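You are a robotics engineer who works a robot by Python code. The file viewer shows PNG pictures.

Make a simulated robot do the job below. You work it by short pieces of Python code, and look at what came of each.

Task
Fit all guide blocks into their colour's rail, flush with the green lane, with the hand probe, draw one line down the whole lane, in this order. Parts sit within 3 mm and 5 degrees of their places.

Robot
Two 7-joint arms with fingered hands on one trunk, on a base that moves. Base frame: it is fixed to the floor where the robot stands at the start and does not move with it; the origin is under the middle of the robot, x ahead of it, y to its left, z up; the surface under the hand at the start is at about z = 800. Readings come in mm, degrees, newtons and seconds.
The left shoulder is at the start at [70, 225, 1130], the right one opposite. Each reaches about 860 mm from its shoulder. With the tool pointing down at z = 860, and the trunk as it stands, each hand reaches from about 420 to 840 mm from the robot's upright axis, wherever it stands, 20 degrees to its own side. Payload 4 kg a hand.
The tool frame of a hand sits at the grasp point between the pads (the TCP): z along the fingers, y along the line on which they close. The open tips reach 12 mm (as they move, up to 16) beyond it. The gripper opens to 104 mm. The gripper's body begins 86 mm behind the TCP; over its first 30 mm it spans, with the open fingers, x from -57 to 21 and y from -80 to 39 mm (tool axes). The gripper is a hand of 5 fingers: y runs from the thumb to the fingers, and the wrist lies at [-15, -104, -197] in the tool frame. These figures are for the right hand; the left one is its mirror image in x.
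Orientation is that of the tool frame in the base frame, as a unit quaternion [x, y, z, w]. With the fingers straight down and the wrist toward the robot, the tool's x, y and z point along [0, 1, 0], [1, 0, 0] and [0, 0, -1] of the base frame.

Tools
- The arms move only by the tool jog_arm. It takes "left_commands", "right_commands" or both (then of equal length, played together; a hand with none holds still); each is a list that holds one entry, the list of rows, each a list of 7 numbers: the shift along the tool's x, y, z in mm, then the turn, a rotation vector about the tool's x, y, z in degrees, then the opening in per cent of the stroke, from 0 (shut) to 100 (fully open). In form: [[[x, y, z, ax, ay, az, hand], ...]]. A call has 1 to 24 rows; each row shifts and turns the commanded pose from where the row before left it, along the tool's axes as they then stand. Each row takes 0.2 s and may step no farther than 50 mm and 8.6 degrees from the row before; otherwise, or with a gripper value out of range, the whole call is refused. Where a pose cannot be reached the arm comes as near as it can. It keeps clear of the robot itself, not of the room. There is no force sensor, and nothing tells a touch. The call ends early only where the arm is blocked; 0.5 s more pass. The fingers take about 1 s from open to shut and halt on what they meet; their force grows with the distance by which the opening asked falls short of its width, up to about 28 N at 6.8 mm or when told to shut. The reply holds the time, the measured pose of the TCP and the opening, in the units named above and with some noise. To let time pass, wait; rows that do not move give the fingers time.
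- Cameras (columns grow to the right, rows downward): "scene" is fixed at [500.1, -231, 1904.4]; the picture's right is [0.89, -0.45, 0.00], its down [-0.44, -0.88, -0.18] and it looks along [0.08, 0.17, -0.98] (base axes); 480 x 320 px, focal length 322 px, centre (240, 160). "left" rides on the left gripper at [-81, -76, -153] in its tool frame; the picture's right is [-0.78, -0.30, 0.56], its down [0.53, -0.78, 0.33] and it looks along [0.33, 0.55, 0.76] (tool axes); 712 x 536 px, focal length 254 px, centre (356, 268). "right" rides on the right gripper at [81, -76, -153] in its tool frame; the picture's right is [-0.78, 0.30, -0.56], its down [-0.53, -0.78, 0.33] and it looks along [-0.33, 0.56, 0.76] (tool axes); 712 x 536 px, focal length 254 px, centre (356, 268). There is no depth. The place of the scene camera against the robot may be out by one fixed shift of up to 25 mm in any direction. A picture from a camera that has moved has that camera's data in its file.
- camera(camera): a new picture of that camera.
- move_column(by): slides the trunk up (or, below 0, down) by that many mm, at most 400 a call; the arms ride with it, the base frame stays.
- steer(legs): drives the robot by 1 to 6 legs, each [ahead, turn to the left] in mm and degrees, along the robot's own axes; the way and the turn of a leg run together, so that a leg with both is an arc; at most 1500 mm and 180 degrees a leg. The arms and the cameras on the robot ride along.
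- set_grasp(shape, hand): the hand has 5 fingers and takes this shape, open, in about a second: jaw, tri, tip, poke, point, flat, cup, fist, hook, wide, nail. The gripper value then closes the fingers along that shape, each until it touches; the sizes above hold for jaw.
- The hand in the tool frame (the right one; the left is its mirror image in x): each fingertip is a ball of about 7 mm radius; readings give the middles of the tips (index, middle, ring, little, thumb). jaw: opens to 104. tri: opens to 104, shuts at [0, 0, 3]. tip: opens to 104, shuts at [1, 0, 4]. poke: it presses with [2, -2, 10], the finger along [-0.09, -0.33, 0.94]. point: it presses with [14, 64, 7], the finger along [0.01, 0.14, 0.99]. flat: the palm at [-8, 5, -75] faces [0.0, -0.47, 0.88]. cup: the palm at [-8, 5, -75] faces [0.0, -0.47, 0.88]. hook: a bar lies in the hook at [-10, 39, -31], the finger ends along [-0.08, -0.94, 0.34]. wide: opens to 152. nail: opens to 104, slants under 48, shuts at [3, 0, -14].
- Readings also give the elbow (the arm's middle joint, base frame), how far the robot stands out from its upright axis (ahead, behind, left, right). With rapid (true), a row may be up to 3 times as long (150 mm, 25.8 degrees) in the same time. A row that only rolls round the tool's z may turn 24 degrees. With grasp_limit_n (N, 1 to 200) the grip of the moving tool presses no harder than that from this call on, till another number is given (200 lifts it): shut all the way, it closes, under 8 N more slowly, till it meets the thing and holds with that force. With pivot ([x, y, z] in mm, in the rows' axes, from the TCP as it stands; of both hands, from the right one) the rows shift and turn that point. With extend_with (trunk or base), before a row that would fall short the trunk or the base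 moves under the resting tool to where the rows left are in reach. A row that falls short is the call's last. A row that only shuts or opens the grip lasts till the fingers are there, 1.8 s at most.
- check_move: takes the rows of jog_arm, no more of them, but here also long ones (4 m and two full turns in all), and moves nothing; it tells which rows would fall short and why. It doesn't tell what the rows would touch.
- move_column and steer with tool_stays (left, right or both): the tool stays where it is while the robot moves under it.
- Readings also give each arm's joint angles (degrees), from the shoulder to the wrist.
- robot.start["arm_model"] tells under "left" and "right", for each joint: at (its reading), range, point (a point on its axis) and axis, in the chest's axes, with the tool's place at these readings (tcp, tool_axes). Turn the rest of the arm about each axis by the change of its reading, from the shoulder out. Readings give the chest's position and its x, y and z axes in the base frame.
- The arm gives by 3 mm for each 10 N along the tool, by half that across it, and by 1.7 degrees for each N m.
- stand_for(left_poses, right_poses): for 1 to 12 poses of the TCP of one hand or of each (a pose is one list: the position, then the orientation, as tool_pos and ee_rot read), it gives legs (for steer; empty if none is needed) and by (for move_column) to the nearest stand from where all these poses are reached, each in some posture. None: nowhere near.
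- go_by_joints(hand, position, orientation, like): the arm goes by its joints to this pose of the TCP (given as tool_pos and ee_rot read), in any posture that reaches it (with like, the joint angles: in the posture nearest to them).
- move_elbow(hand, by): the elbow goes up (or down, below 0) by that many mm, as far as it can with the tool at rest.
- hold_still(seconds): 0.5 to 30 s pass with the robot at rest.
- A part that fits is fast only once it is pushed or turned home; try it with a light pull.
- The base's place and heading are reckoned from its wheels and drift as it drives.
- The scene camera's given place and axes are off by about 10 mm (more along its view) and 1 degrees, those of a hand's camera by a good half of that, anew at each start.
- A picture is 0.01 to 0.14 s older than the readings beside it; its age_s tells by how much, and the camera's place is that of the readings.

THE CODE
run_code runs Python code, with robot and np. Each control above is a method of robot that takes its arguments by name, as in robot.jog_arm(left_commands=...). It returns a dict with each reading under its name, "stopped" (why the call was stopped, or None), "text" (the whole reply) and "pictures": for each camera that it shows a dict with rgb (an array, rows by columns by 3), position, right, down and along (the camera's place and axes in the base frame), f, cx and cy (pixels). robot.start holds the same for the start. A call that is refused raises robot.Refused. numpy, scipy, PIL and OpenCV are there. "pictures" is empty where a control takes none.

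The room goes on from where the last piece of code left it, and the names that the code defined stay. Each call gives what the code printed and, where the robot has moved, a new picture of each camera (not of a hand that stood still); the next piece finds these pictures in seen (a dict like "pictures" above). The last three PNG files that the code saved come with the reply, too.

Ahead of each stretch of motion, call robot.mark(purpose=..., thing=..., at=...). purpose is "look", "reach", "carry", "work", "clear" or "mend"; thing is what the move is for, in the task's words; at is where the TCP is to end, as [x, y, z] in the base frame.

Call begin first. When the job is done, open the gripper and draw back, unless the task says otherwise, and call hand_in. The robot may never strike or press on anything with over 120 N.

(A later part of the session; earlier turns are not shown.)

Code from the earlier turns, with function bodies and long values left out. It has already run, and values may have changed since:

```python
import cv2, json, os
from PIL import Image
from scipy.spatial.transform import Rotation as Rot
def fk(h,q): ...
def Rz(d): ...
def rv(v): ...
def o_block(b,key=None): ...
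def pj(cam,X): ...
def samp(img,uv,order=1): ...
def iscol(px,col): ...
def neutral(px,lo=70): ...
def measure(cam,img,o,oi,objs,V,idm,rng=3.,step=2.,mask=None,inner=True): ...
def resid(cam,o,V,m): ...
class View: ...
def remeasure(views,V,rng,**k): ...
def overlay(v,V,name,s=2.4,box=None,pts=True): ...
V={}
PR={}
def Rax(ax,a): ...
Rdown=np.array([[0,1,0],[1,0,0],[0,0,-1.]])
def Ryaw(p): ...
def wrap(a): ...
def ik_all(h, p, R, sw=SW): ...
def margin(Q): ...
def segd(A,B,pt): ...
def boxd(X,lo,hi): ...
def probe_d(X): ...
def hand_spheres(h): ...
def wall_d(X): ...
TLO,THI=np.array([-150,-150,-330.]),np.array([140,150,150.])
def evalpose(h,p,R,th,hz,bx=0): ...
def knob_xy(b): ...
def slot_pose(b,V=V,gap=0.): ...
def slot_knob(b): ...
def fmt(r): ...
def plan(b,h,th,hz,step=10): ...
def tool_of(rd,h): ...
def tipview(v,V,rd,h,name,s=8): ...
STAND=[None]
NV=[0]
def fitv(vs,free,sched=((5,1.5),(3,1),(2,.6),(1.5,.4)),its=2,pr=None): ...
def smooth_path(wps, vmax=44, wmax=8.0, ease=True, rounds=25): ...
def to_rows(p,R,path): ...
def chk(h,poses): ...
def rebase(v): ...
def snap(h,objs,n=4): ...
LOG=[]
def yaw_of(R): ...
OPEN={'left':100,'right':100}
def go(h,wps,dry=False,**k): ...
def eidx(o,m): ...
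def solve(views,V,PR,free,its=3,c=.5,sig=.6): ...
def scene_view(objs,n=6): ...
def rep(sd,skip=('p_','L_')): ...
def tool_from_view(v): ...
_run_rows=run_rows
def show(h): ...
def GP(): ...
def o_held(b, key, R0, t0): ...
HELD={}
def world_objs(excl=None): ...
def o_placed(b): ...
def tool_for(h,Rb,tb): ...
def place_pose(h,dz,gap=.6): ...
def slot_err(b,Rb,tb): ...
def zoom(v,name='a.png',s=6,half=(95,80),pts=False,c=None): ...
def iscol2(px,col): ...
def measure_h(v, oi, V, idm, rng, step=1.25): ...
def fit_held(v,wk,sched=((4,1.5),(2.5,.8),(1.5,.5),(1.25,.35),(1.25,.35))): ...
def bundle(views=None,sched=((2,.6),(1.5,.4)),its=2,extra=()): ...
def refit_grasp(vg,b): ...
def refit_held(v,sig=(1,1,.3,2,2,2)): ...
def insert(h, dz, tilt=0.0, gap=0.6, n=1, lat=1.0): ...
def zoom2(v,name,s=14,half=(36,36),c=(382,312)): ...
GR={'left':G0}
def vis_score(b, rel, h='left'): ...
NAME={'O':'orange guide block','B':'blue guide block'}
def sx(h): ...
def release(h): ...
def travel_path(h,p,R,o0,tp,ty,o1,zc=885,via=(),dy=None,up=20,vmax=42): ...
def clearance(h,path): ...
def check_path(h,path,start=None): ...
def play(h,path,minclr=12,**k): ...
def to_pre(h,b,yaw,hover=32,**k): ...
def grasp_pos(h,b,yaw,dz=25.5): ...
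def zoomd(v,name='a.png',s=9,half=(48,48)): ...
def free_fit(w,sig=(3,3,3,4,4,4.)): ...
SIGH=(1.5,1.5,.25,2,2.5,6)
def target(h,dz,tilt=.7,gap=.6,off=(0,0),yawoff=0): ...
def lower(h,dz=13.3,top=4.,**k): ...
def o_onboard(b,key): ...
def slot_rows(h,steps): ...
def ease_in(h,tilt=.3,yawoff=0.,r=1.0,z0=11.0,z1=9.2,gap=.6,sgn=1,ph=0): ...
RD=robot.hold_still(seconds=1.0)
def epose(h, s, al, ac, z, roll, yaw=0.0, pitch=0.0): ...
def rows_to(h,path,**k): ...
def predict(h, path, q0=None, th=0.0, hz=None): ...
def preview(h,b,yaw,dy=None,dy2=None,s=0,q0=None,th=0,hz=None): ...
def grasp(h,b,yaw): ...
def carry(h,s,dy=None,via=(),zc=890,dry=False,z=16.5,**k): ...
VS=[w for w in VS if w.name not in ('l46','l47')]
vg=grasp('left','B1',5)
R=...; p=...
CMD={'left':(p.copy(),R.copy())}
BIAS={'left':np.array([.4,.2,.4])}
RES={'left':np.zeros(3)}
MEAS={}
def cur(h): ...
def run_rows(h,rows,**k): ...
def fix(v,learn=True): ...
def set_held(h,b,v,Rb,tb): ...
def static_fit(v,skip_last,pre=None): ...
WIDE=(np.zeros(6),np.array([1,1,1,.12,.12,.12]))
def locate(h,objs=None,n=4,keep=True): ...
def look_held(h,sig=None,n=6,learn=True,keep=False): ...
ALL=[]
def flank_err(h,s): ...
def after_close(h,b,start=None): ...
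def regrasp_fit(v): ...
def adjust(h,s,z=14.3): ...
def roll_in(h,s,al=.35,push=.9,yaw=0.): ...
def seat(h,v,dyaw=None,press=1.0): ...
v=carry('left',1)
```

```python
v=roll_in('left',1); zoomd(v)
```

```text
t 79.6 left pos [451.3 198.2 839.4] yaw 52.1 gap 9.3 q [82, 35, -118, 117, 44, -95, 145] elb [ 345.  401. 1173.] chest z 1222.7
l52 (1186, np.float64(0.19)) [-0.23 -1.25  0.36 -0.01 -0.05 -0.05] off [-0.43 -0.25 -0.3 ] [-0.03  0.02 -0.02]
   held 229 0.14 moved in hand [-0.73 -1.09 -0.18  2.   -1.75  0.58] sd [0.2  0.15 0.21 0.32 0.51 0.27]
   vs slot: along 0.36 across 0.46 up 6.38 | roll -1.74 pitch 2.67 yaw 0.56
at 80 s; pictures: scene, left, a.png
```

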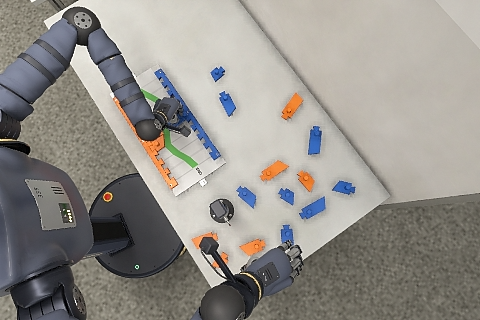

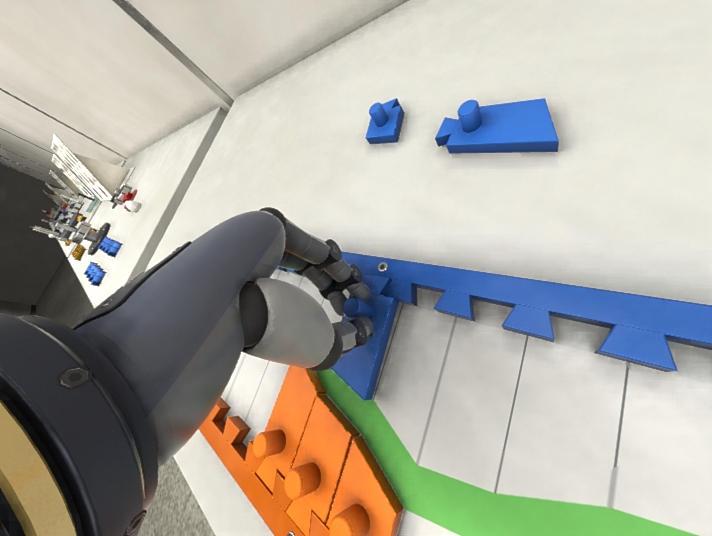

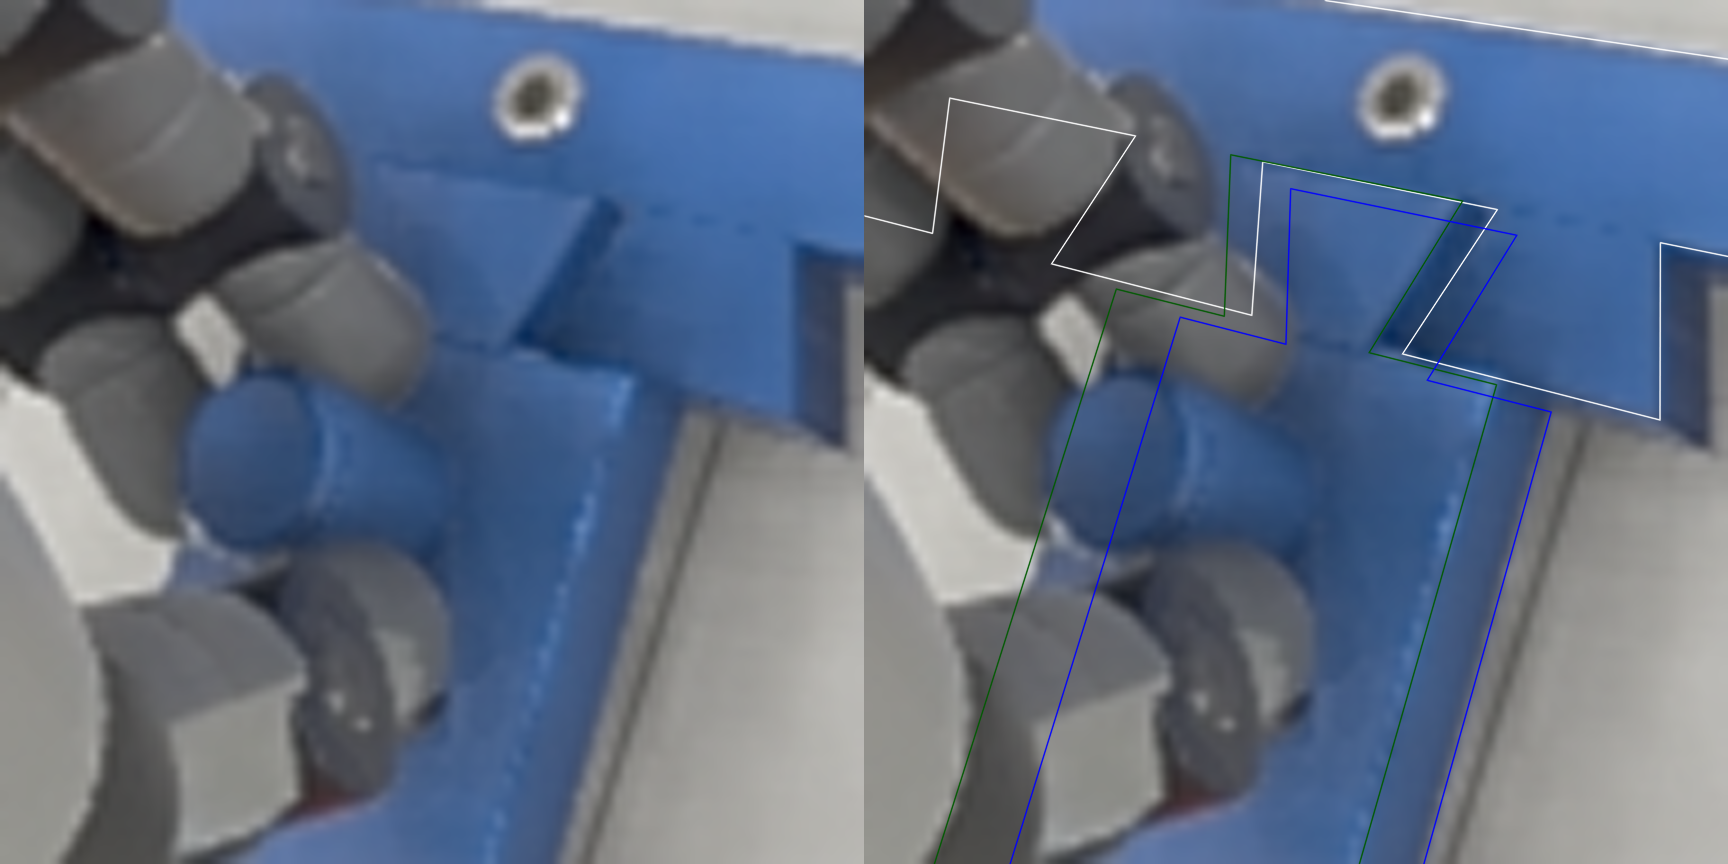

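```python
v=seat('left',v); zoomd(v)
def place_q(h,b,ps,th,hz,s,swr=(50,115)):
    # best joint margin near the swivel that the arm seems to prefer
    A=Rz(slot_pose(b)[1]); out=[]
    for p,R in ((np.r_[slot_knob(b),850],A@rv([-7*s,0,0])@A.T@Ryaw(ps)),(np.r_[slot_knob(b),836],Ryaw(ps))): out.append(pose_m(h,p,R,th,hz))
    return min(out)
def pose_m(h,p,R,th,hz,sw=np.radians([70.,85,100])):
    Rb=Rz(th); o=np.array([0,0,1130.+hz]); Q,E,Wp=ik_all(h,(p-o)@Rb,Rb.T@R,sw)
    if len(Q)==0: return -99
    m=margin(Q); m[:,3]=np.minimum(Q[:,3]-22,m[:,3]); m=m.min(1)[Q[:,5]<0]
    HS=hand_spheres(h); X=p+HS[:,:3]@R.T
    return min(m.max(),(probe_d(X)-HS[:,3]).min(),(wall_d(X)-HS[:,3]).min(),(boxd((X-o)@Rb,TLO,THI)-HS[:,3]).min()+15)
SIDE={'O3':-1,'O5':-1,'O7':-1,'O9':1,'O6':1,'O8':1,'B5':1,'B2':1,'B7':1,'B9':1,'B6':-1,'B4':-1,'B3':-1,'B8':-1}
for th,hz in ((32,90),(40,90),(40,140)):
    print('heading',th,'hz',hz,'   pick yaw -180..170');print(' '*9+'|        '*4)
    for b in SIDE:
        d=float(wrap(slot_pose(b)[1]-V['p_'+b][2])); sc=[];vs=''
        for ps in np.arange(-180,180,10):
            sc.append(min(pose_m('right',np.r_[knob_xy(b),827.5],Ryaw(ps),th,hz),place_q('right',b,ps+d,th,hz,SIDE[b])))
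            rel=wrap(ps-V['p_'+b][2]); vs+='+' if -30<=rel<=135 else ('x' if -155<=rel<=-100 else '-')
        print(b,'%5d'%d,fmt(np.array(sc)),vs)
```

```text
t 80.6 left pos [451.7 196.6 834.9] yaw 51.7 gap 10.0 q [81, 35, -118, 116, 43, -94, 145] elb [ 345.  399. 1167.] chest z 1222.9
l53 (1192, np.float64(0.2)) [-0.1   0.09 -1.01 -0.04  0.01 -0.09] off [ 0.08 -0.41  1.43] [ 0.   -0.15 -0.03]
   held 207 0.21 moved in hand [ 0.95  0.51  0.08 -0.6   1.42  0.86] sd [0.28 0.14 0.24 0.36 0.65 0.35]
   vs slot: along 0.06 across 0.98 up -0.09 | roll 0.38 pitch -0.67 yaw 0.99
heading 32 hz 90    pick yaw -180..170
         |        |        |        |        
O3   -20 ................01233432............ ------xxxxx-------+++++++++++++++++-
O5     0 421...0100...00223345678888999987654 ----xxxxx-------+++++++++++++++++---
O7  -166 3310..022333433212210..........01123 +++++++++++++-------xxxxxx-------+++
O9   155 012210.011100000000000000123444320.. -++++++++++++++++-------xxxxxx------
O6    84 .......00121100011123455652......... x-------++++++++++++++++-------xxxxx
O8  -164 ...................00000.....00.00.. +++++++++++++-------xxxxxx-------+++
B5    48 ..............01210................. ++++++++++-------xxxxx-------+++++++
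B2    -7 ................146678887641........ ++++++++++++++++-------xxxxx-------+
B7  -113 0...02245641...........1123445532100 xxx-------++++++++++++++++-------xxx
B9  -105 3222110....................344567754 xx-------++++++++++++++++-------xxxx
B6  -174 .....3556789999998865433220......... ---xxxxxx-------++++++++++++++++----
B4   -47 .................................... ---+++++++++++++++++-------xxxxx----
B3   -82 ...........1543321...02345554440.... -------++++++++++++++++-------xxxxxx
B8   -59 0..0123455543320..012344433334455432 ----+++++++++++++++++-------xxxxx---
heading 40 hz 90    pick yaw -180..170
         |        |        |        |        
O3   -20 .............1...012343330.......... ------xxxxx-------+++++++++++++++++-
O5     0 4320...12210..0023456676667788988765 ----xxxxx-------+++++++++++++++++---
O7  -166 221...122222222212111122110...002223 +++++++++++++-------xxxxxx-------+++
O9   155 .01210..000000000000000000001123320. -++++++++++++++++-------xxxxxx------
O6    84 ......0.01000....00122345641........ x-------++++++++++++++++-------xxxxx
O8  -164 ..................000000.....000.... +++++++++++++-------xxxxxx-------+++
B5    48 .............2344431................ ++++++++++-------xxxxx-------+++++++
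B2    -7 ..............1345666888888640...... ++++++++++++++++-------xxxxx-------+
B7  -113 1...012356665310.......1134567654332 xxx-------++++++++++++++++-------xxx
B9  -105 3222110..12................356788754 xx-------++++++++++++++++-------xxxx
B6  -174 ...0345667899998776665433320........ ---xxxxxx-------++++++++++++++++----
B4   -47 .............010.................... ---+++++++++++++++++-------xxxxx----
B3   -82 .........2445543320..0123443333330.. -------++++++++++++++++-------xxxxxx
B8   -59 0...1234444443310..01343322222334432 ----+++++++++++++++++-------xxxxx---
heading 40 hz 140    pick yaw -180..170
         |        |        |        |        
O3   -20 .................11344330........... ------xxxxx-------+++++++++++++++++-
O5     0 321...11320...0123456778888899987655 ----xxxxx-------+++++++++++++++++---
O7  -166 320..013333332221111221000....022334 +++++++++++++-------xxxxxx-------+++
O9   155 .111.001121000001111111111111222210. -++++++++++++++++-------xxxxxx------
O6    84 ........0122211112233456641......... x-------++++++++++++++++-------xxxxx
O8  -164 .............10000001110.....000.0.. +++++++++++++-------xxxxxx-------+++
B5    48 ...............010.................. ++++++++++-------xxxxx-------+++++++
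B2    -7 ...............04566799987640....... ++++++++++++++++-------xxxxx-------+
B7  -113 ...0123456642.........012345654210.. xxx-------++++++++++++++++-------xxx
B9  -105 3222110.01.................356788754 xx-------++++++++++++++++-------xxxx
B6  -174 .....2577899999998887654421......... ---xxxxxx-------++++++++++++++++----
B4   -47 .................................... ---+++++++++++++++++-------xxxxx----
B3   -82 ..........146554310..01234455443.... -------++++++++++++++++-------xxxxxx
B8   -59 ...11344676553210..11344444444444320 ----+++++++++++++++++-------xxxxx---
at 81 s; pictures: scene, left, a.png
```

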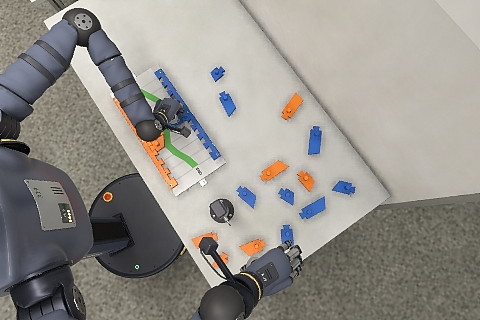

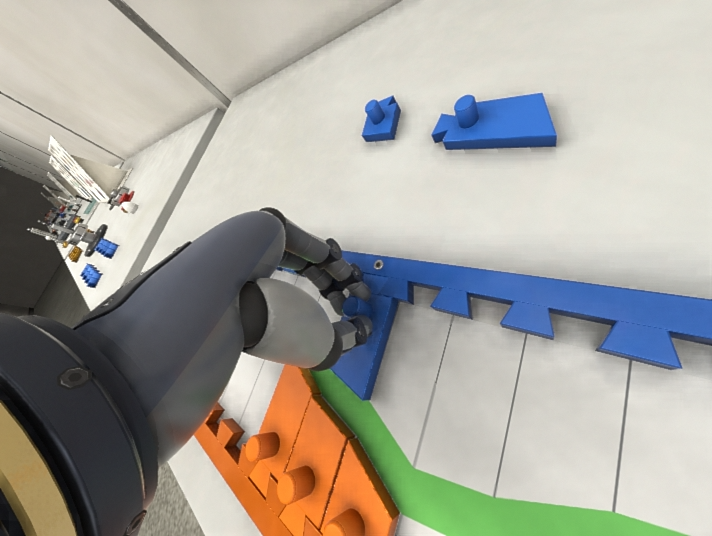

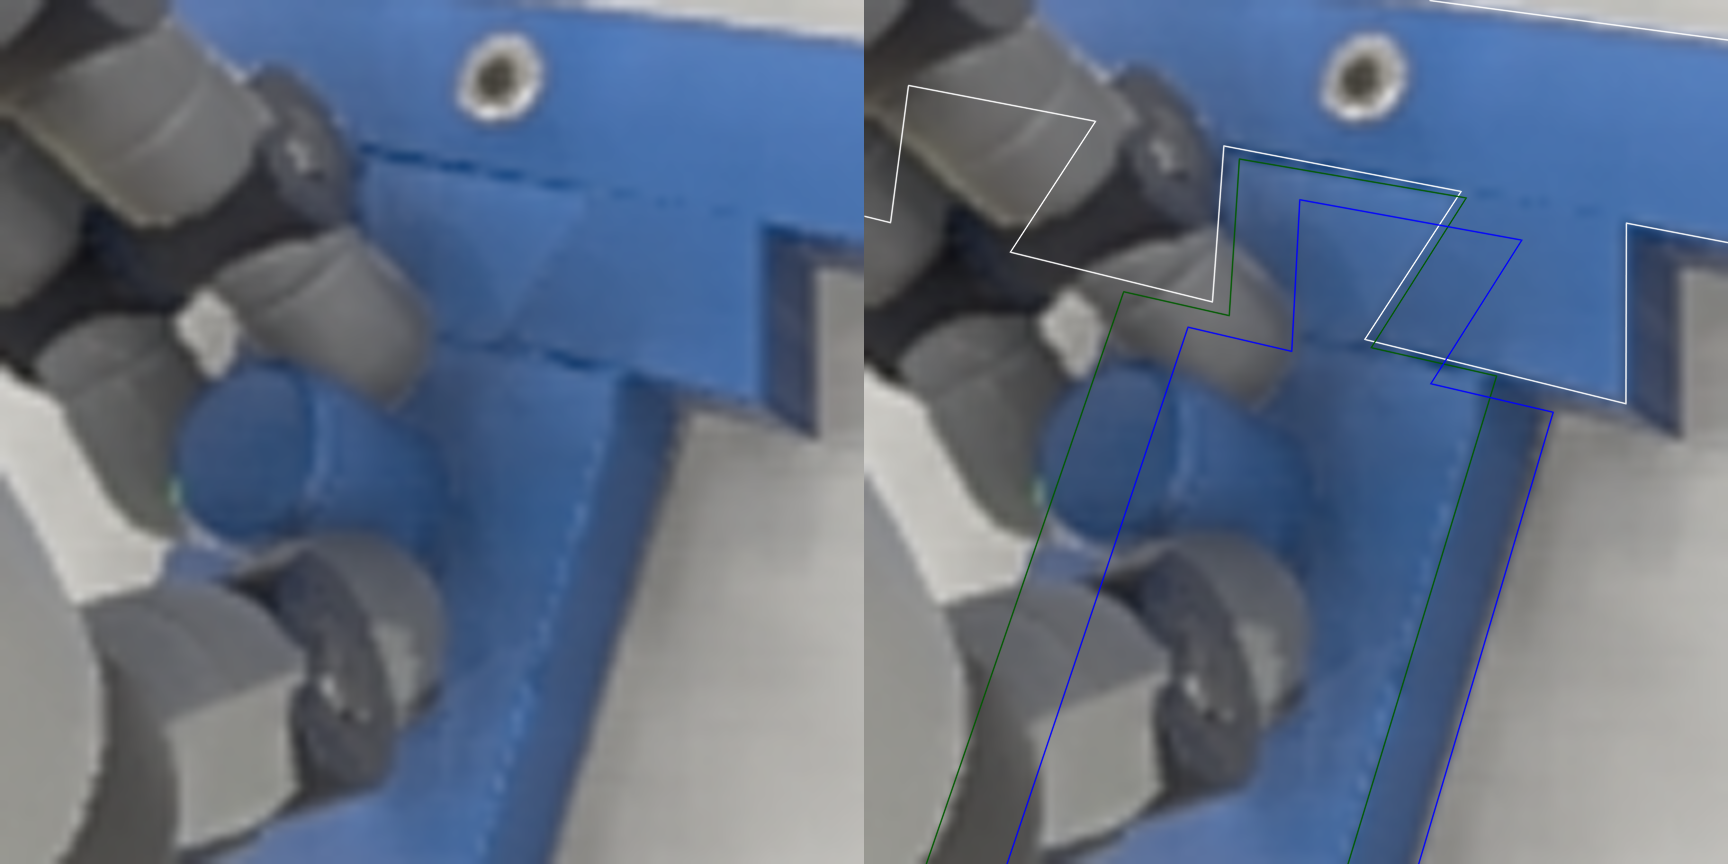

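```python
def getv(n): return [w for w in VS+ALL if w.name==n][0]
def ray(w,uv):
    R,p,f,cx,cy=w.cam(V); d=R@[(uv[0]-cx)/f,(uv[1]-cy)/f,1]; return p,d/np.linalg.norm(d)
def hit(w,uv,z):
    p,d=ray(w,uv); return p+d*(z-p[2])/d[2]
def tri(obs):
    Am=np.zeros((3,3)); bv=np.zeros(3)
    for w,uv in obs:
        p,d=ray(w,uv); M=np.eye(3)-np.outer(d,d); Am+=M; bv+=M@p
    X=np.linalg.solve(Am,bv); return X,[np.round(pj(w.cam(V),X)-uv,1).tolist() for w,uv in obs]
print([w.name for w in VS])
for n,uvs in (('l43',[(628,1),(300,206)]),('l50',[(518,1),(300,204)]),('sright',[(98,1),(361,189)]),('r1',[(56,1),(344,204)])):
    print(n,[hit(getv(n),u,V['zt'][0]).round(1) for u in uvs])
def gcrop(w,x0,y0,x1,y1,s,step=10,gam=.6):
    im=cv2.resize(np.clip((w.img[y0:y1,x0:x1]/255)**gam*255,0,255).astype(np.uint8),None,fx=s,fy=s,interpolation=cv2.INTER_CUBIC)
    for x in range(int(np.ceil(x0/step))*step,x1,step):
        cv2.putText(im,str(x),(int((x-x0)*s)-12,12),0,.4,(255,0,0),1)
        for y in range(int(np.ceil(y0/step))*step,y1,step): cv2.circle(im,(int((x-x0)*s),int((y-y0)*s)),1,(255,0,0),-1)
    for y in range(int(np.ceil(y0/step))*step,y1,step): cv2.putText(im,str(y),(0,int((y-y0)*s)+4),0,.4,(255,0,0),1)
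    return im
Image.fromarray(gcrop(getv('l7'),180,15,330,165,8)).save('a.png')
Image.fromarray(gcrop(getv('r1'),20,305,165,400,9)).save('b.png')
Image.fromarray(gcrop(getv('l48'),235,195,395,395,6)).save('c.png')
```

```text
['sscene', 'sright', 'sleft', 'r1', 'l2', 'l3', 's4', 'l5', 'l6', 'l7', 'l8', 'l11', 'l15', 'l19', 'l23', 'l28', 'l29', 'l33', 'l38', 'l40', 'l41', 'l43', 'l44', 'l45', 'l48', 'l50', 'l51']
l43 [array([947.1, -61.5, 802.1]), array([904. , 243. , 802.1])]
l50 [array([908.6, 203.7, 802.1]), array([868.3, 479.8, 802.1])]
sright [array([913. , 187.7, 802.1]), array([ 984.5, -374. ,  802.1])]
r1 [array([938.3, 294.4, 802.1]), array([ 995.7, -373.1,  802.1])]
at 81 s; pictures: a.png, b.png, c.png
```

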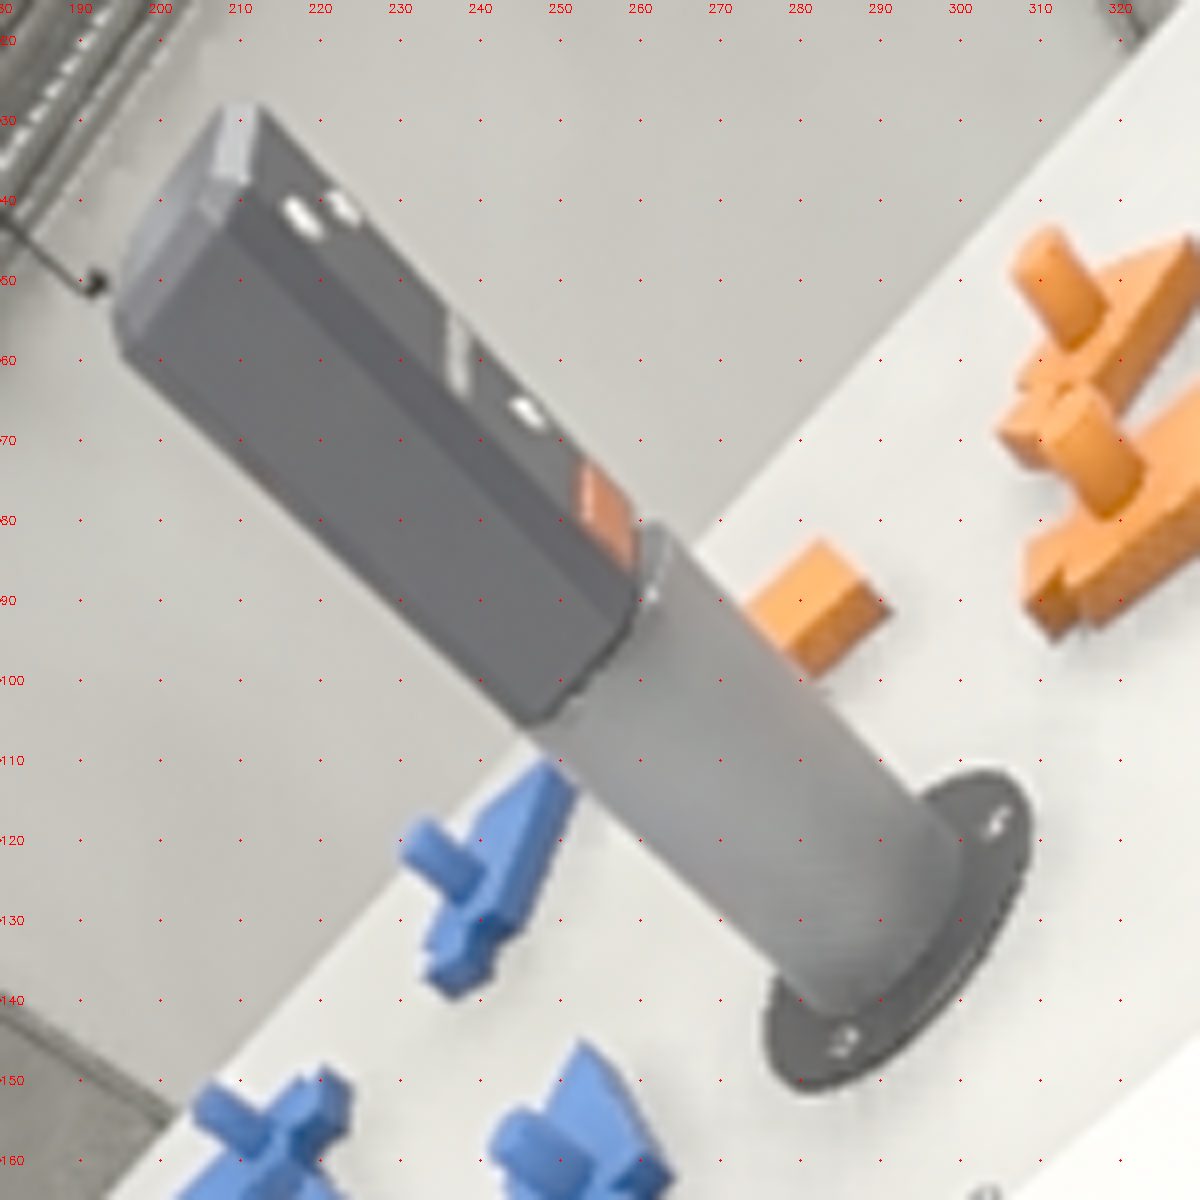

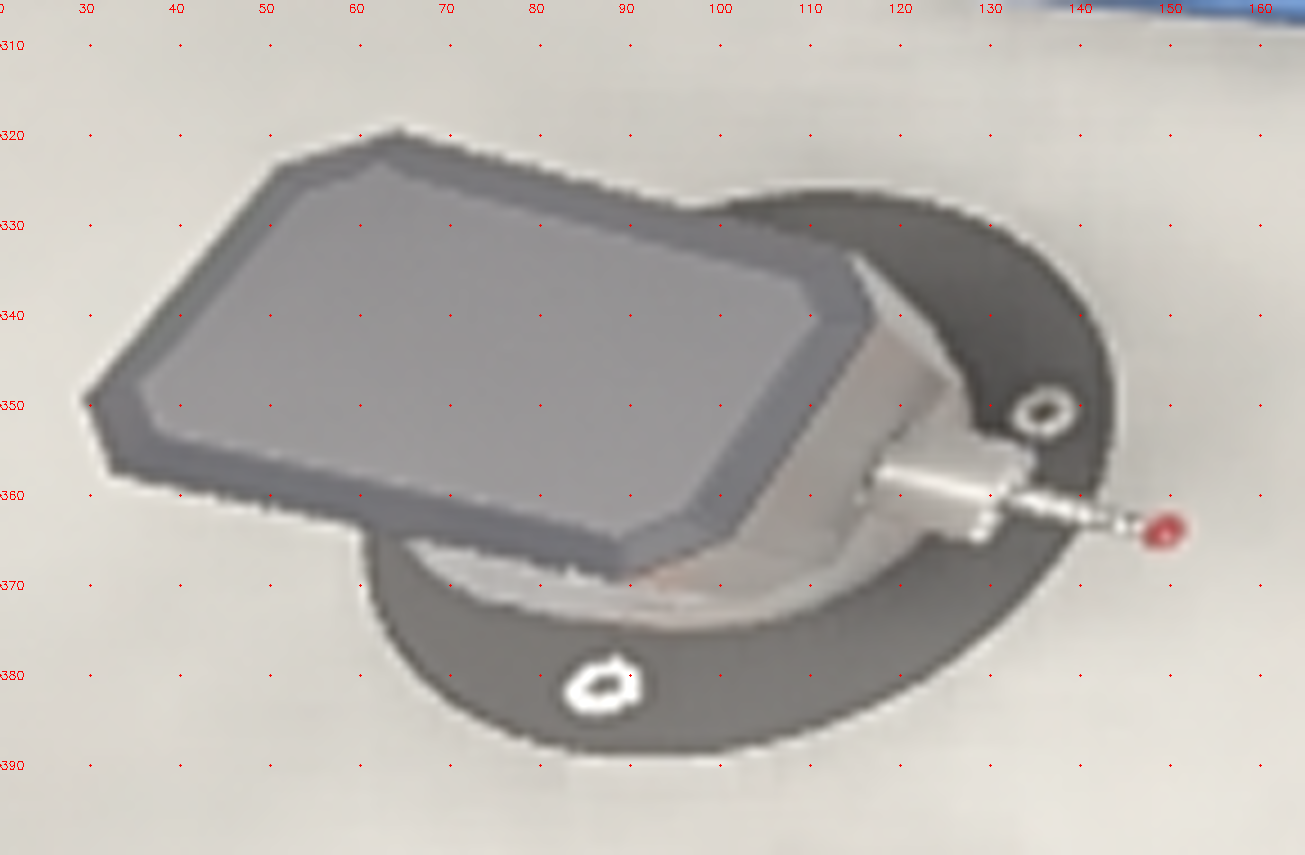

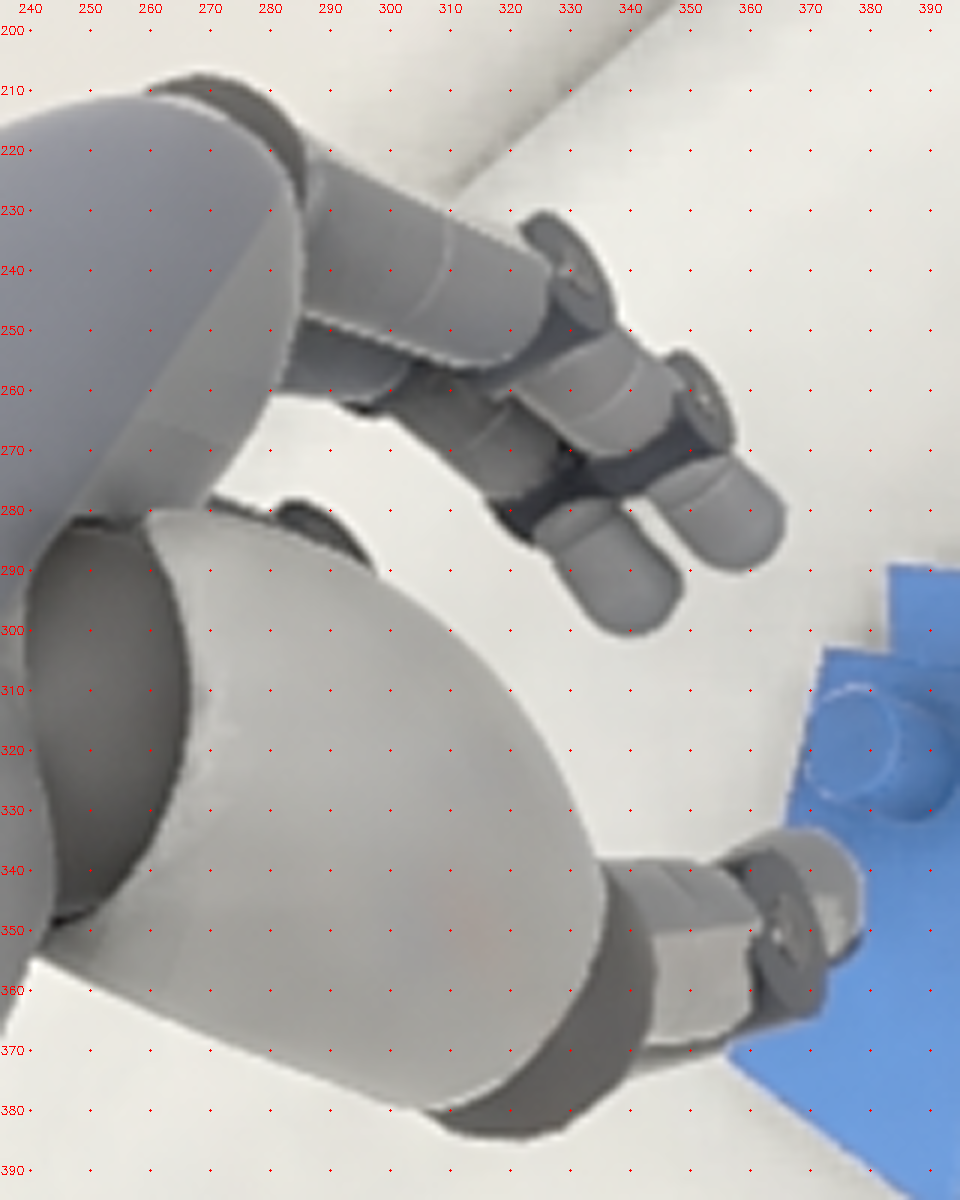

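```python
a,b,c=getv('sright'),getv('r1'),getv('sscene'); l7=getv('l7')
print('ruby',tri([(a,(145,359.6)),(b,(149.3,364)),(c,(230,225))]))
for pa,pb in (((21.6,301),(62,323)),((89.6,321),(108,336)),((92,325.6),(110.5,340)),((69.6,354.6),(95.5,362)),((60,359.4),(89,365))): print('top',tri([(a,pa),(b,pb)]))
print('screws',tri([(a,(68,381.4)),(b,(87,381.3)),(l7,(304.5,117.5))]),tri([(a,(130,344.2)),(b,(135.8,350.6))]),tri([(getv('sleft'),(653,282.5)),(l7,(285.5,145))]))
w=getv('l48'); p,R=tool_from_view(w)
for uv in ((326,230),(331,242),(349,253),(268,207),(320,385),(366,363)):
    o,d=ray(w,uv); o=(o-p)@R; d=d@R; print(uv,(o+d*(-14-o[0])/d[0]).round(0))
def wire(w,prs,box,s,name=None):
    x0,y0,x1,y1=box; im=gcrop(w,x0,y0,x1,y1,s,1000); cam=w.cam(V)
    for X in prs: cv2.polylines(im,[np.round(((pj(cam,np.array(X,float))-[x0,y0])*s-.5)*16).astype(np.int32)],True,(255,0,0),1,cv2.LINE_AA,4)
    return im
```

```text
ruby (array([ 455.71, -223.05,  895.7 ]), [[-0.4, 0.1], [-0.5, 0.1], [0.2, 0.1]])
top (array([ 459.05, -144.95,  958.48]), [[0.2, -0.1], [-0.1, 0.1]])
top (array([ 464.65, -177.35,  938.68]), [[-0.2, 0.1], [0.1, -0.1]])
top (array([ 461.49, -184.18,  952.86]), [[-0.2, 0.1], [0.1, -0.1]])
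top (array([ 440.08, -188.31,  959.15]), [[-0.2, 0.2], [0.1, -0.2]])
top (array([ 435.85, -185.21,  955.28]), [[0.1, -0.1], [-0.0, 0.1]])
screws (array([ 414.91, -170.19,  805.76]), [[-0.3, 0.5], [-0.1, 0.2], [-0.3, 0.3]]) (array([ 468.46, -191.31,  796.01]), [[-0.1, 0.1], [0.1, -0.1]]) (array([ 460.63, -135.79,  806.39]), [[0.7, 0.2], [-0.2, 0.3]])
(326, 230) [-14.  56. -27.]
(331, 242) [-14.  44. -26.]
(349, 253) [-14.  46.  -3.]
(268, 207) [-14.  38. -82.]
(320, 385) [-14. -54. -71.]
(366, 363) [-14. -44. -33.]
at 81 s; pictures: none, as the robot has not moved
```

```python
def wall_d(X): return (936-0.144*X[...,1]-X[...,0])*.99
PA=Rz(8.1); PC=np.array([448.,-165.5,0])
def probe_d(X):
    L=(X-PC)@PA
    d1=boxd(L,np.array([-18,-27,870.]),np.array([18,27,961.]))
    d2=np.hypot(np.maximum(np.linalg.norm(L[...,:2],axis=-1)-25,0),np.maximum(L[...,2]-885,0))
    d3=segd(np.array([450,-185,896.]),np.array([455.7,-223,896.]),X)-5
    return np.minimum(np.minimum(d1,d2),d3)
def hand_spheres(h):
    L=[(0,-23,2,9),(0,-33,-22,11),(0,-38,-58,17),(0,-35,-90,22)]
    for x in (8,-10): L+=[(x,24,3,8),(x,34,-10,9),(x,44,-30,10),(x,36,-54,10),(x,27,-78,14)]
    L+=[(-28,20,-45,20),(-44,15,-55,14),(-30,26,-78,14),(-46,24,-80,13),(-15,-5,-105,42),(-15,-45,-130,42),(-15,-78,-165,45),(-15,-104,-197,52),(86,-84,-164,25),(55,-80,-165,13)]
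    A=np.array(L,float); A[:,0]*=1 if h=='right' else -1; return A
def table(bs,stands):
  for th,hz in stands:
    print('heading',th,'hz',hz,'   pick yaw -180..170');print(' '*9+'|        '*4)
    for b in bs:
        d=float(wrap(slot_pose(b)[1]-V['p_'+b][2])); sc=[];vs=''
        for ps in np.arange(-180,180,10):
            sc.append(min(pose_m('right',np.r_[knob_xy(b),827.5],Ryaw(ps),th,hz),place_q('right',b,ps+d,th,hz,SIDE[b])))
            rel=wrap(ps-V['p_'+b][2]); vs+='+' if -30<=rel<=135 else ('x' if -155<=rel<=-100 else '-')
        print(b,'%5d'%d,fmt(np.array(sc)),vs)
table(['O3','O5','B5','B2','B7','B9','B6','B4','B3','B8','O6'],((38,90),(38,50)))
table(['O7','O9','O6','O8','B8','B3'],((0,90),(15,90),(15,170),(25,170)))
for b in SIDE: print(b,knob_xy(b).round(0),slot_knob(b).round(0))
```

```text
heading 38 hz 90    pick yaw -180..170
         |        |        |        |        
O3   -20 .............1...01334553........... ------xxxxx-------+++++++++++++++++-
O5     0 4320...1221...0123445677777789988765 ----xxxxx-------+++++++++++++++++---
B5    48 .............1334320................ ++++++++++-------xxxxx-------+++++++
B2    -7 ...............34566788888753....... ++++++++++++++++-------xxxxx-------+
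B7  -113 1...0123566531........01234556654332 xxx-------++++++++++++++++-------xxx
B9  -105 4444310..11...........01113456788654 xx-------++++++++++++++++-------xxxx
B6  -174 ....245567899999887765433210........ ---xxxxxx-------++++++++++++++++----
B4   -47 ..............1...02330............. ---+++++++++++++++++-------xxxxx----
B3   -82 ..........355443320..012444433332... -------++++++++++++++++-------xxxxxx
B8   -59 0...1234655443210..01343332223344432 ----+++++++++++++++++-------xxxxx---
O6    84 ........011000..001123445641........ x-------++++++++++++++++-------xxxxx
heading 38 hz 50    pick yaw -180..170
         |        |        |        |        
O3   -20 .............1...012355542.......... ------xxxxx-------+++++++++++++++++-
O5     0 4321...12210...123455666666678977654 ----xxxxx-------+++++++++++++++++---
B5    48 ............134555430............... ++++++++++-------xxxxx-------+++++++
B2    -7 ..............1245677777778751...... ++++++++++++++++-------xxxxx-------+
B7  -113 10...12345675321000....0234566765432 xxx-------++++++++++++++++-------xxx
B9  -105 4444310..010..........01113456788654 xx-------++++++++++++++++-------xxxx
B6  -174 ...2334556799998766654332210........ ---xxxxxx-------++++++++++++++++----
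B4   -47 .............21...01333............. ---+++++++++++++++++-------xxxxx----
B3   -82 .........2344433220...123332222231.. -------++++++++++++++++-------xxxxxx
B8   -59 1...1232554433210..01332211112234432 ----+++++++++++++++++-------xxxxx---
O6    84 .........0.........012334563........ x-------++++++++++++++++-------xxxxx
heading 0 hz 90    pick yaw -180..170
         |        |        |        |        
O7  -166 .................................... +++++++++++++-------xxxxxx-------+++
O9   155 1223210.012233222233332100.......000 -++++++++++++++++-------xxxxxx------
O6    84 ..............02444420.............. x-------++++++++++++++++-------xxxxx
O8  -164 ......010.0123221112222211...022320. +++++++++++++-------xxxxxx-------+++
B8   -59 .....2211000..00112234457752........ ----+++++++++++++++++-------xxxxx---
B3   -82 ....................001............. -------++++++++++++++++-------xxxxxx
heading 15 hz 90    pick yaw -180..170
         |        |        |        |        
O7  -166 .010..022332210..................... +++++++++++++-------xxxxxx-------+++
O9   155 2344320.012211111112222234332210..01 -++++++++++++++++-------xxxxxx------
O6    84 ...........33333345567641........... x-------++++++++++++++++-------xxxxx
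O8  -164 ......0110.11100000011223321...0220. +++++++++++++-------xxxxxx-------+++
B8   -59 ..002245443220...0234456676664310... ----+++++++++++++++++-------xxxxx---
B3   -82 ...............1...023345641........ -------++++++++++++++++-------xxxxxx
heading 15 hz 170    pick yaw -180..170
         |        |        |        |        
O7  -166 ..0..01233221....................... +++++++++++++-------xxxxxx-------+++
O9   155 2334210012324444443334444433220...12 -++++++++++++++++-------xxxxxx------
O6    84 ............03566676541............. x-------++++++++++++++++-------xxxxx
O8  -164 ......0110113433333344554320..01220. +++++++++++++-------xxxxxx-------+++
B8   -59 ...0344554421...0123555677631....... ----+++++++++++++++++-------xxxxx---
B3   -82 ..................01244531.......... -------++++++++++++++++-------xxxxxx
heading 25 hz 170    pick yaw -180..170
         |        |        |        |        
O7  -166 121..01244454421...................0 +++++++++++++-------xxxxxx-------+++
O9   155 123321011332432222222222333454210..1 -++++++++++++++++-------xxxxxx------
O6    84 ..........045444455677630........... x-------++++++++++++++++-------xxxxx
O8  -164 ......011011333333222223333210.0120. +++++++++++++-------xxxxxx-------+++
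B8   -59 ..0123456654210..01235556776420..... ----+++++++++++++++++-------xxxxx---
B3   -82 ..............010..012345553........ -------++++++++++++++++-------xxxxxx
O3 [819.  45.] [328. 261.]
O5 [ 649. -124.] [323. 301.]
O7 [ 501. -323.] [317. 340.]
O9 [ 372. -316.] [351. 103.]
O6 [ 756. -196.] [356.  63.]
O8 [ 367. -232.] [362.  23.]
B5 [ 867. -288.] [450. 238.]
B2 [651. 296.] [444. 277.]
B7 [ 672. -219.] [439. 317.]
B9 [ 544. -150.] [433. 357.]
B6 [ 710. -301.] [461. 159.]
B4 [866. -74.] [467. 119.]
B3 [636. 191.] [472.  79.]
B8 [ 611. -333.] [478.  40.]
at 81 s; pictures: none, as the robot has not moved
```

```python
h='left'; p,R=cur(h); p2=p+R@[0,-1.,-6]; tp=np.array([360,430,935.])
path=smooth_path([(p2,R,20),(p2+[0,0,25],R,20),(p2+[-12,30,60],Ryaw(46),25),(tp,Ryaw(15),40)]); print(check_path(h,path),predict(h,path)[-1].round(0))
pre=release(h); robot.mark(purpose="clear",thing="blue guide block",at=tp.tolist())
run_rows(h,to_rows(p,R,pre[:1])); play(h,pre[1:]+path)
v=locate('left')
robot.mark(purpose="reach",thing="orange guide block",at=[819,45,828])
RD=robot.set_grasp(shape='tri',hand='right')
RD=robot.steer(legs=[[0,38]]); print(RD['text'])
```

```text
every row is in reach [  99.  109. -118.  135.   43.  -54.   56.  -21.  543. 1198.]
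9 rows, clearance probe/wall (192, 405)
t 84.2 left pos [358.4 432.2 935.2] yaw 15.1 gap 40.5 q [99, 110, -117, 135, 45, -54, 54] elb [ -26.  542. 1195.] chest z 1219.0
l54 (1463, np.float64(0.18)) [ 0.63 -0.16  0.06  0.05 -0.04  0.02] off [-0.99  2.33  0.43] [-0.06 -0.13  0.12]
clock: 87.4
left_tool_pos: [14.8, 560.2, 935.3]
left_ee_rot: [0.314, 0.949, -0.001, 0.0]
left_finger_gap: 40.5
left_shape: tri
left_fingertips: [[-8.8, 27.1, 4.0], [9.0, 27.4, 5.2], [24.9, -7.4, -56.0], [36.3, -8.1, -62.5], [0.1, -28.1, 3.0]]
left_joint angles: [98.9, 110.1, -117.2, 135.2, 44.3, -54.0, 55.0]
left_elbow: [-352.7, 409.7, 1195.5]
right_tool_pos: [607.8, 59.3, 1165.4]
right_ee_rot: [0.436, 0.9, 0.0, 0.0]
right_finger_gap: 102.3
right_shape: tri
right_fingertips: [[8.7, 58.4, 2.7], [-9.0, 59.2, 3.7], [-24.9, -7.4, -55.7], [-35.3, -9.4, -61.0], [-0.1, -59.9, 2.2]]
right_joint angles: [-13.7, 127.5, 19.0, 112.8, 100.6, -47.7, 41.4]
right_elbow: [406.4, -296.0, 1418.2]
trunk travel left (down, up): [-715.0, 225.0]
robot x, y, heading: [-2.1, -0.7, 38.2]
stands out: [590.0, 270.0, 611.0, 564.0]
chest position: [1.3, 0.3, 1218.6]
chest axes: [[0.7858, 0.6184, -0.0001], [-0.6184, 0.7858, 0.0004], [0.0003, -0.0003, 1.0]]
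at 87 s; pictures: scene, right, left
```

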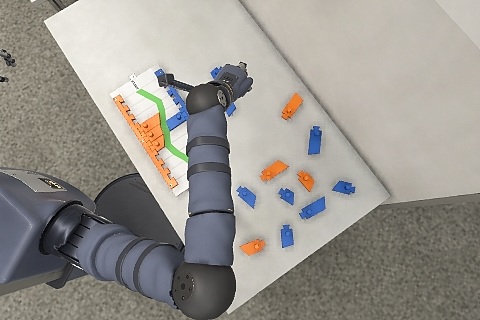

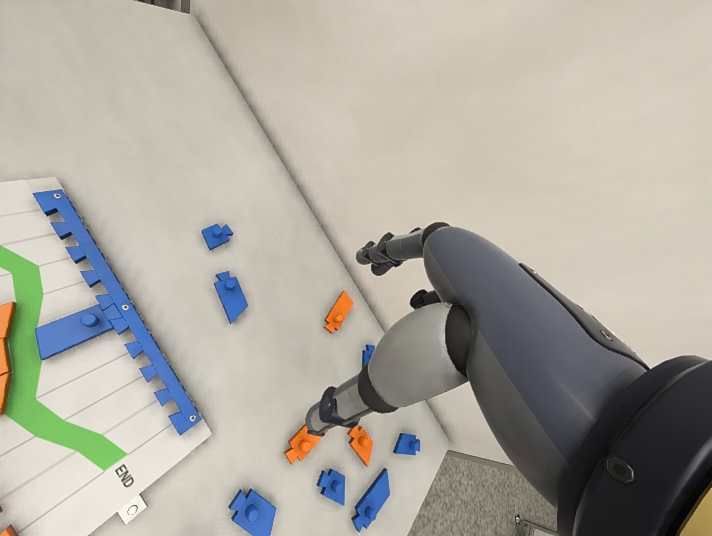

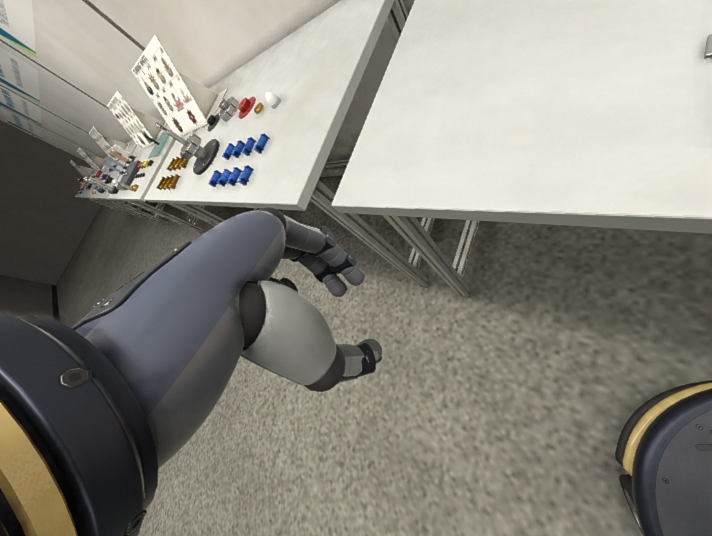

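```python
STAND[0]='st1'; V['st1']=np.zeros(3); PR['st1']=(np.zeros(3),np.array([3,3,.5]))
v=snap('right',world_objs(),6); print(fitv([v],['st1','v_'+v.name],((8,3),(5,2),(3,1),(2,.6),(1.5,.4)))[1:],V['st1'],V['v_'+v.name]); VS.append(v)
VS=[w for w in VS if w.name not in ('l8','l23','l29','l33','l38','l45','l40')]
sd=bundle(); rep(sd,('p_','L_','v_'))
def init_cmd(h,v):
    p,R=tool_from_view(v); print(p,yaw_of(R),np.degrees(R[:2,2])); CMD[h]=(p-np.array([0,0,.3]),Ryaw(yaw_of(R))); BIAS[h]=np.array([0,0,.3]); RES[h]=np.zeros(3)
init_cmd('right',v); OPEN['right']=100
for y in (30,40,50): preview('right','O3',y,s=-1)
```

```text
(1179, np.float64(0.231)) [ 0.52 -0.15  0.45] [ 0.01 -0.    0.58 -0.13 -0.02  0.02]
bundle 22 25933 0.159
m_scene [ -0.37  -4.31 -19.65   0.08  -0.75  -0.17] [3.63 2.99 1.18 0.15 0.18 0.05]
m_right [-0.13 -2.42  6.32  0.4   0.91 -0.18] [0.56 0.5  0.87 0.07 0.07 0.07]
m_left [-0.99  4.77  4.42  0.51  0.37  0.14] [0.52 0.33 0.69 0.03 0.03 0.04]
zt [802.3] [0.89]
blk [38.73 10.67 14.86 23.63 14.03 15.47  7.69 18.1 ] [0.04 0.04 0.12 0.08 0.03 0.06 0.05 0.07]
brd [397.32 190.35   8.06 811.76] [0.18 0.18 0.04 0.89]
rail [ 40.01  73.99  11.56  15.99  24.76  13.88  30.01 200.04] [0.01 0.03 0.04 0.04 0.06 0.02 0.02 0.06]
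lane [-10.13  10.    29.84  19.89  -0.11 -10.01 -30.08 -20.18  -0.16   9.97  24.06] [0.08 0.04 0.03 0.03 0.04 0.05 0.04 0.03 0.03 0.05 0.03]
e_scene [ 0.07  0.22 -0.04  0.    0.  ] [0.04 0.04 0.08 0.2  0.2 ]
e_right [-0.03  0.06 -0.09  0.05  0.11] [0.02 0.02 0.05 0.1  0.06]
e_left [-0.15 -0.03 -0.1   0.06  0.01] [0.02 0.02 0.02 0.03 0.03]
q_O1 [ 0.69 -0.07  0.09] [0.18 0.07 0.08]
q_O4 [-0.99 -0.73  0.46] [0.13 0.17 0.25]
q_O2 [-0.32  0.03  0.57] [0.15 0.19 0.37]
q_B1 [-0.22  0.71  1.17] [0.16 0.1  0.15]
st1 [0.65 0.01 0.44] [0.74 1.3  0.11]
[ 608.05   63.66 1165.76] 38.7631184339186 [ 0.05 -0.17]
O3 pick 30 place 10 clr (202, 56) right hand would fall short: row 8, 9, 10, 16, 17, 18, 19, 20, 21, 22, 23 (row 8: joint 1 at its end (1 is at the shoulder); short by 24.0 mm and 1.0 degrees; another posture of the arm reaches the last pose; with extend_with the robot looks for a place from w
     q pick [-84. 141.  23.  56. 142.  -9.   0.] place [-88. 178.  54. 114.  50. -86. 155.] elbow [ 454.   73. 1217.] min elbow z 1201.0 min margin [-25. -33.  88.  26.  20.  25.  17.]
O3 pick 40 place 20 clr (195, 53) right hand would fall short: row 8, 9, 10, 11, 12, 13, 14, 15, 16, 17, 18, 19, 20, 21, 22, 23 (row 8: joint 1, 5 at its end (1 is at the shoulder); short by 30.0 mm and 0.0 degrees; another posture of the arm reaches the last pose; with extend_with the robot l
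     q pick [-87. 138.  30.  52. 162. -15. -34.] place [-87. 176.  52. 117.  43. -82. 149.] elbow [ 459.   66. 1223.] min elbow z 1213.0 min margin [-22. -32.  90.  24. -15.  30.  23.]
O3 pick 50 place 30 clr (191, 49) right hand would fall short: row 8, 9, 10, 11, 13, 14, 15, 16, 17, 18, 19, 20, 21, 22, 23 (row 8: joint 1, 5 at its end (1 is at the shoulder); short by 42.0 mm and 2.0 degrees; another posture of the arm reaches the last pose; with extend_with the robot looks
     q pick [-92. 137.  39.  45. 167. -24. -52.] place [-87. 173.  51. 119.  36. -79. 142.] elbow [ 470.   52. 1221.] min elbow z 1194.0 min margin [-26. -33.  91.  22. -14.  34.  30.]
at 87 s; pictures: scene
```

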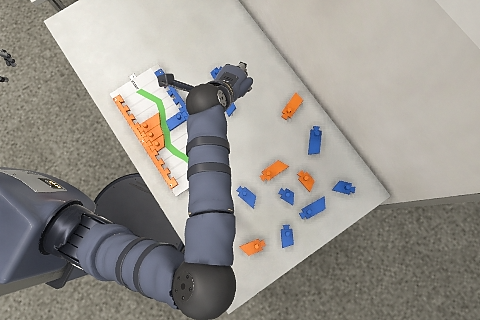

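```python
ch=np.array(RD['chest position']); Rb=np.array(RD['chest axes']).T; q0=np.array(RD['right_joint angles']); HS=hand_spheres('right')
for tp,yw in (((740,50,950),40),((780,48,930),40),((700,50,980),40)):
  Q,E,_=ik_all('right',(np.array(tp)-ch)@Rb,Rb.T@Ryaw(yw),np.radians([60.,80,100,120]))
  for q,e in zip(Q,E):
    if margin(q).min()<8 or q[1]>90: continue
    Xs=[];dev=[];ze=[]
    for f in np.linspace(0,1,21):
        t,Rt,ps=fk('right',q0+(q-q0)*f); t=Rb@t+ch; Rt=Rb@Rt; Xs.append(t+HS[:,:3]@Rt.T); dev.append(segd(np.array(RD['right_tool_pos']),np.array(tp,float),t)); ze.append((Rb@ps[3]+ch)[2])
    Xs=np.array(Xs); print(tp,q.round(0),'elbow',(Rb@e+ch).round(0),'dev',round(max(dev)),'wall',round((wall_d(Xs)-HS[:,3]).min()),'probe',round((probe_d(Xs)-HS[:,3]).min()),'zmin',round((Xs[...,2]-HS[:,3]).min()),'elb min',round(min(ze)))
```

```text
(740, 50, 950) [  91.   67. -104.   87.   75.  -43.   27.] elbow [ 494. -275. 1216.] dev 169 wall 129 probe 221 zmin 934 elb min 1194
(740, 50, 950) [ 58.  65. -59.  87.  65. -56.  20.] elbow [ 484. -277. 1145.] dev 163 wall 129 probe 239 zmin 939 elb min 1146
(740, 50, 950) [ 40.  55. -28.  87.  55. -68.  12.] elbow [ 469. -255. 1079.] dev 159 wall 129 probe 243 zmin 939 elb min 1079
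(740, 50, 950) [  91.   67. -104.   87. -105.   43. -153.] elbow [ 494. -275. 1216.] dev 287 wall 105 probe 221 zmin 939 elb min 1194
(740, 50, 950) [  58.   65.  -59.   87. -115.   56. -160.] elbow [ 484. -277. 1145.] dev 268 wall 117 probe 239 zmin 939 elb min 1146
(780, 48, 930) [ 106.   57. -134.   75.   97.  -28.   17.] elbow [ 510. -228. 1259.] dev 161 wall 90 probe 197 zmin 884 elb min 1190
(780, 48, 930) [  85.   62. -100.   75.   81.  -40.   16.] elbow [ 504. -251. 1201.] dev 178 wall 90 probe 229 zmin 911 elb min 1181
(780, 48, 930) [ 61.  60. -62.  75.  69. -52.  12.] elbow [ 494. -253. 1140.] dev 180 wall 90 probe 250 zmin 919 elb min 1140
(780, 48, 930) [ 45.  52. -33.  75.  57. -63.   5.] elbow [ 480. -234. 1083.] dev 183 wall 90 probe 257 zmin 919 elb min 1083
(780, 48, 930) [ 106.   57. -134.   75.  -83.   28. -163.] elbow [ 510. -228. 1259.] dev 299 wall 73 probe 197 zmin 914 elb min 1190
(780, 48, 930) [  85.   62. -100.   75.  -99.   40. -164.] elbow [ 504. -251. 1201.] dev 312 wall 76 probe 229 zmin 919 elb min 1181
(700, 50, 980) [ 101.   71. -111.   98.   72.  -46.   35.] elbow [ 483. -296. 1236.] dev 162 wall 169 probe 210 zmin 962 elb min 1207
(700, 50, 980) [ 58.  69. -57.  98.  63. -61.  27.] elbow [ 476. -297. 1157.] dev 148 wall 169 probe 229 zmin 969 elb min 1157
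(700, 50, 980) [ 37.  58. -24.  98.  54. -74.  19.] elbow [ 463. -272. 1082.] dev 138 wall 169 probe 237 zmin 969 elb min 1083
(700, 50, 980) [ 101.   71. -111.   98. -108.   46. -145.] elbow [ 483. -296. 1236.] dev 264 wall 131 probe 219 zmin 969 elb min 1207
(700, 50, 980) [  58.   69.  -57.   98. -117.   61. -153.] elbow [ 476. -297. 1157.] dev 236 wall 144 probe 236 zmin 969 elb min 1157
(700, 50, 980) [  37.   58.  -24.   98. -126.   74. -161.] elbow [ 463. -272. 1082.] dev 228 wall 157 probe 239 zmin 969 elb min 1083
at 87 s; pictures: none, as the robot has not moved
```

```python
def to_reckoned(p,R):
    e=V[STAND[0]]; Q=Rz(-e[2]); return Q@(np.array(p,float)-[e[0],e[1],0]),Q@R
tp=np.array([772,48,935.]); pr,Rr_=to_reckoned(tp,Ryaw(42))
robot.mark(purpose="reach",thing="orange guide block",at=[819,45,828])
RD=robot.go_by_joints(hand='right',position=pr.tolist(),orientation=Rot.from_matrix(Rr_).as_quat().tolist(),like=[70,62,-78,78,73,-48,15]); print(RD['stopped']); show('right')
CMD['right']=(tp,Ryaw(42)); BIAS['right']=np.array([0,0,.3])
v=locate('right',n=6)
for y in (35,45,55): preview('right','O3',y,s=-1)
```

```text
None
t 90.6 right pos [771.5  42.  934.9] yaw 41.6 gap 102.3 q [68, 64, -73, 77, 74, -48, 12] elb [ 491. -268. 1167.] chest z 1222.1
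r56 (535, np.float64(0.18)) [ 0.84  0.21  0.55 -0.15 -0.08 -0.  ] off [ 0.84 -0.12  0.31] [-0.07 -0.25  0.09]
O3 pick 35 place 15 clr (198, 55) every row is in reach
     q pick [ 61.  50. -73.  53.  75. -37.   7.] place [  56.   17.  -93.  115.   18. -106.  118.] elbow [ 448.  -29. 1039.] min elbow z 1038.0 min margin [102.  36.  54.  26.  89.   1.  54.]
O3 pick 45 place 25 clr (192, 51) every row is in reach
     q pick [ 60.  49. -71.  47.  88. -38. -16.] place [  47.   20.  -85.  118.   10. -102.  102.] elbow [ 435.  -61. 1009.] min elbow z 1009.0 min margin [102.  38.  61.  24.  76.   4.  70.]
O3 pick 55 place 35 clr (188, 47) every row is in reach
     q pick [ 60.  46. -66.  40.  98. -43. -38.] place [ 48.  23. -86. 120.   9. -94.  94.] elbow [ 445.  -78. 1014.] min elbow z 1014.0 min margin [102.  42.  61.  22.  66.  11.  78.]
at 91 s; pictures: scene, right
```

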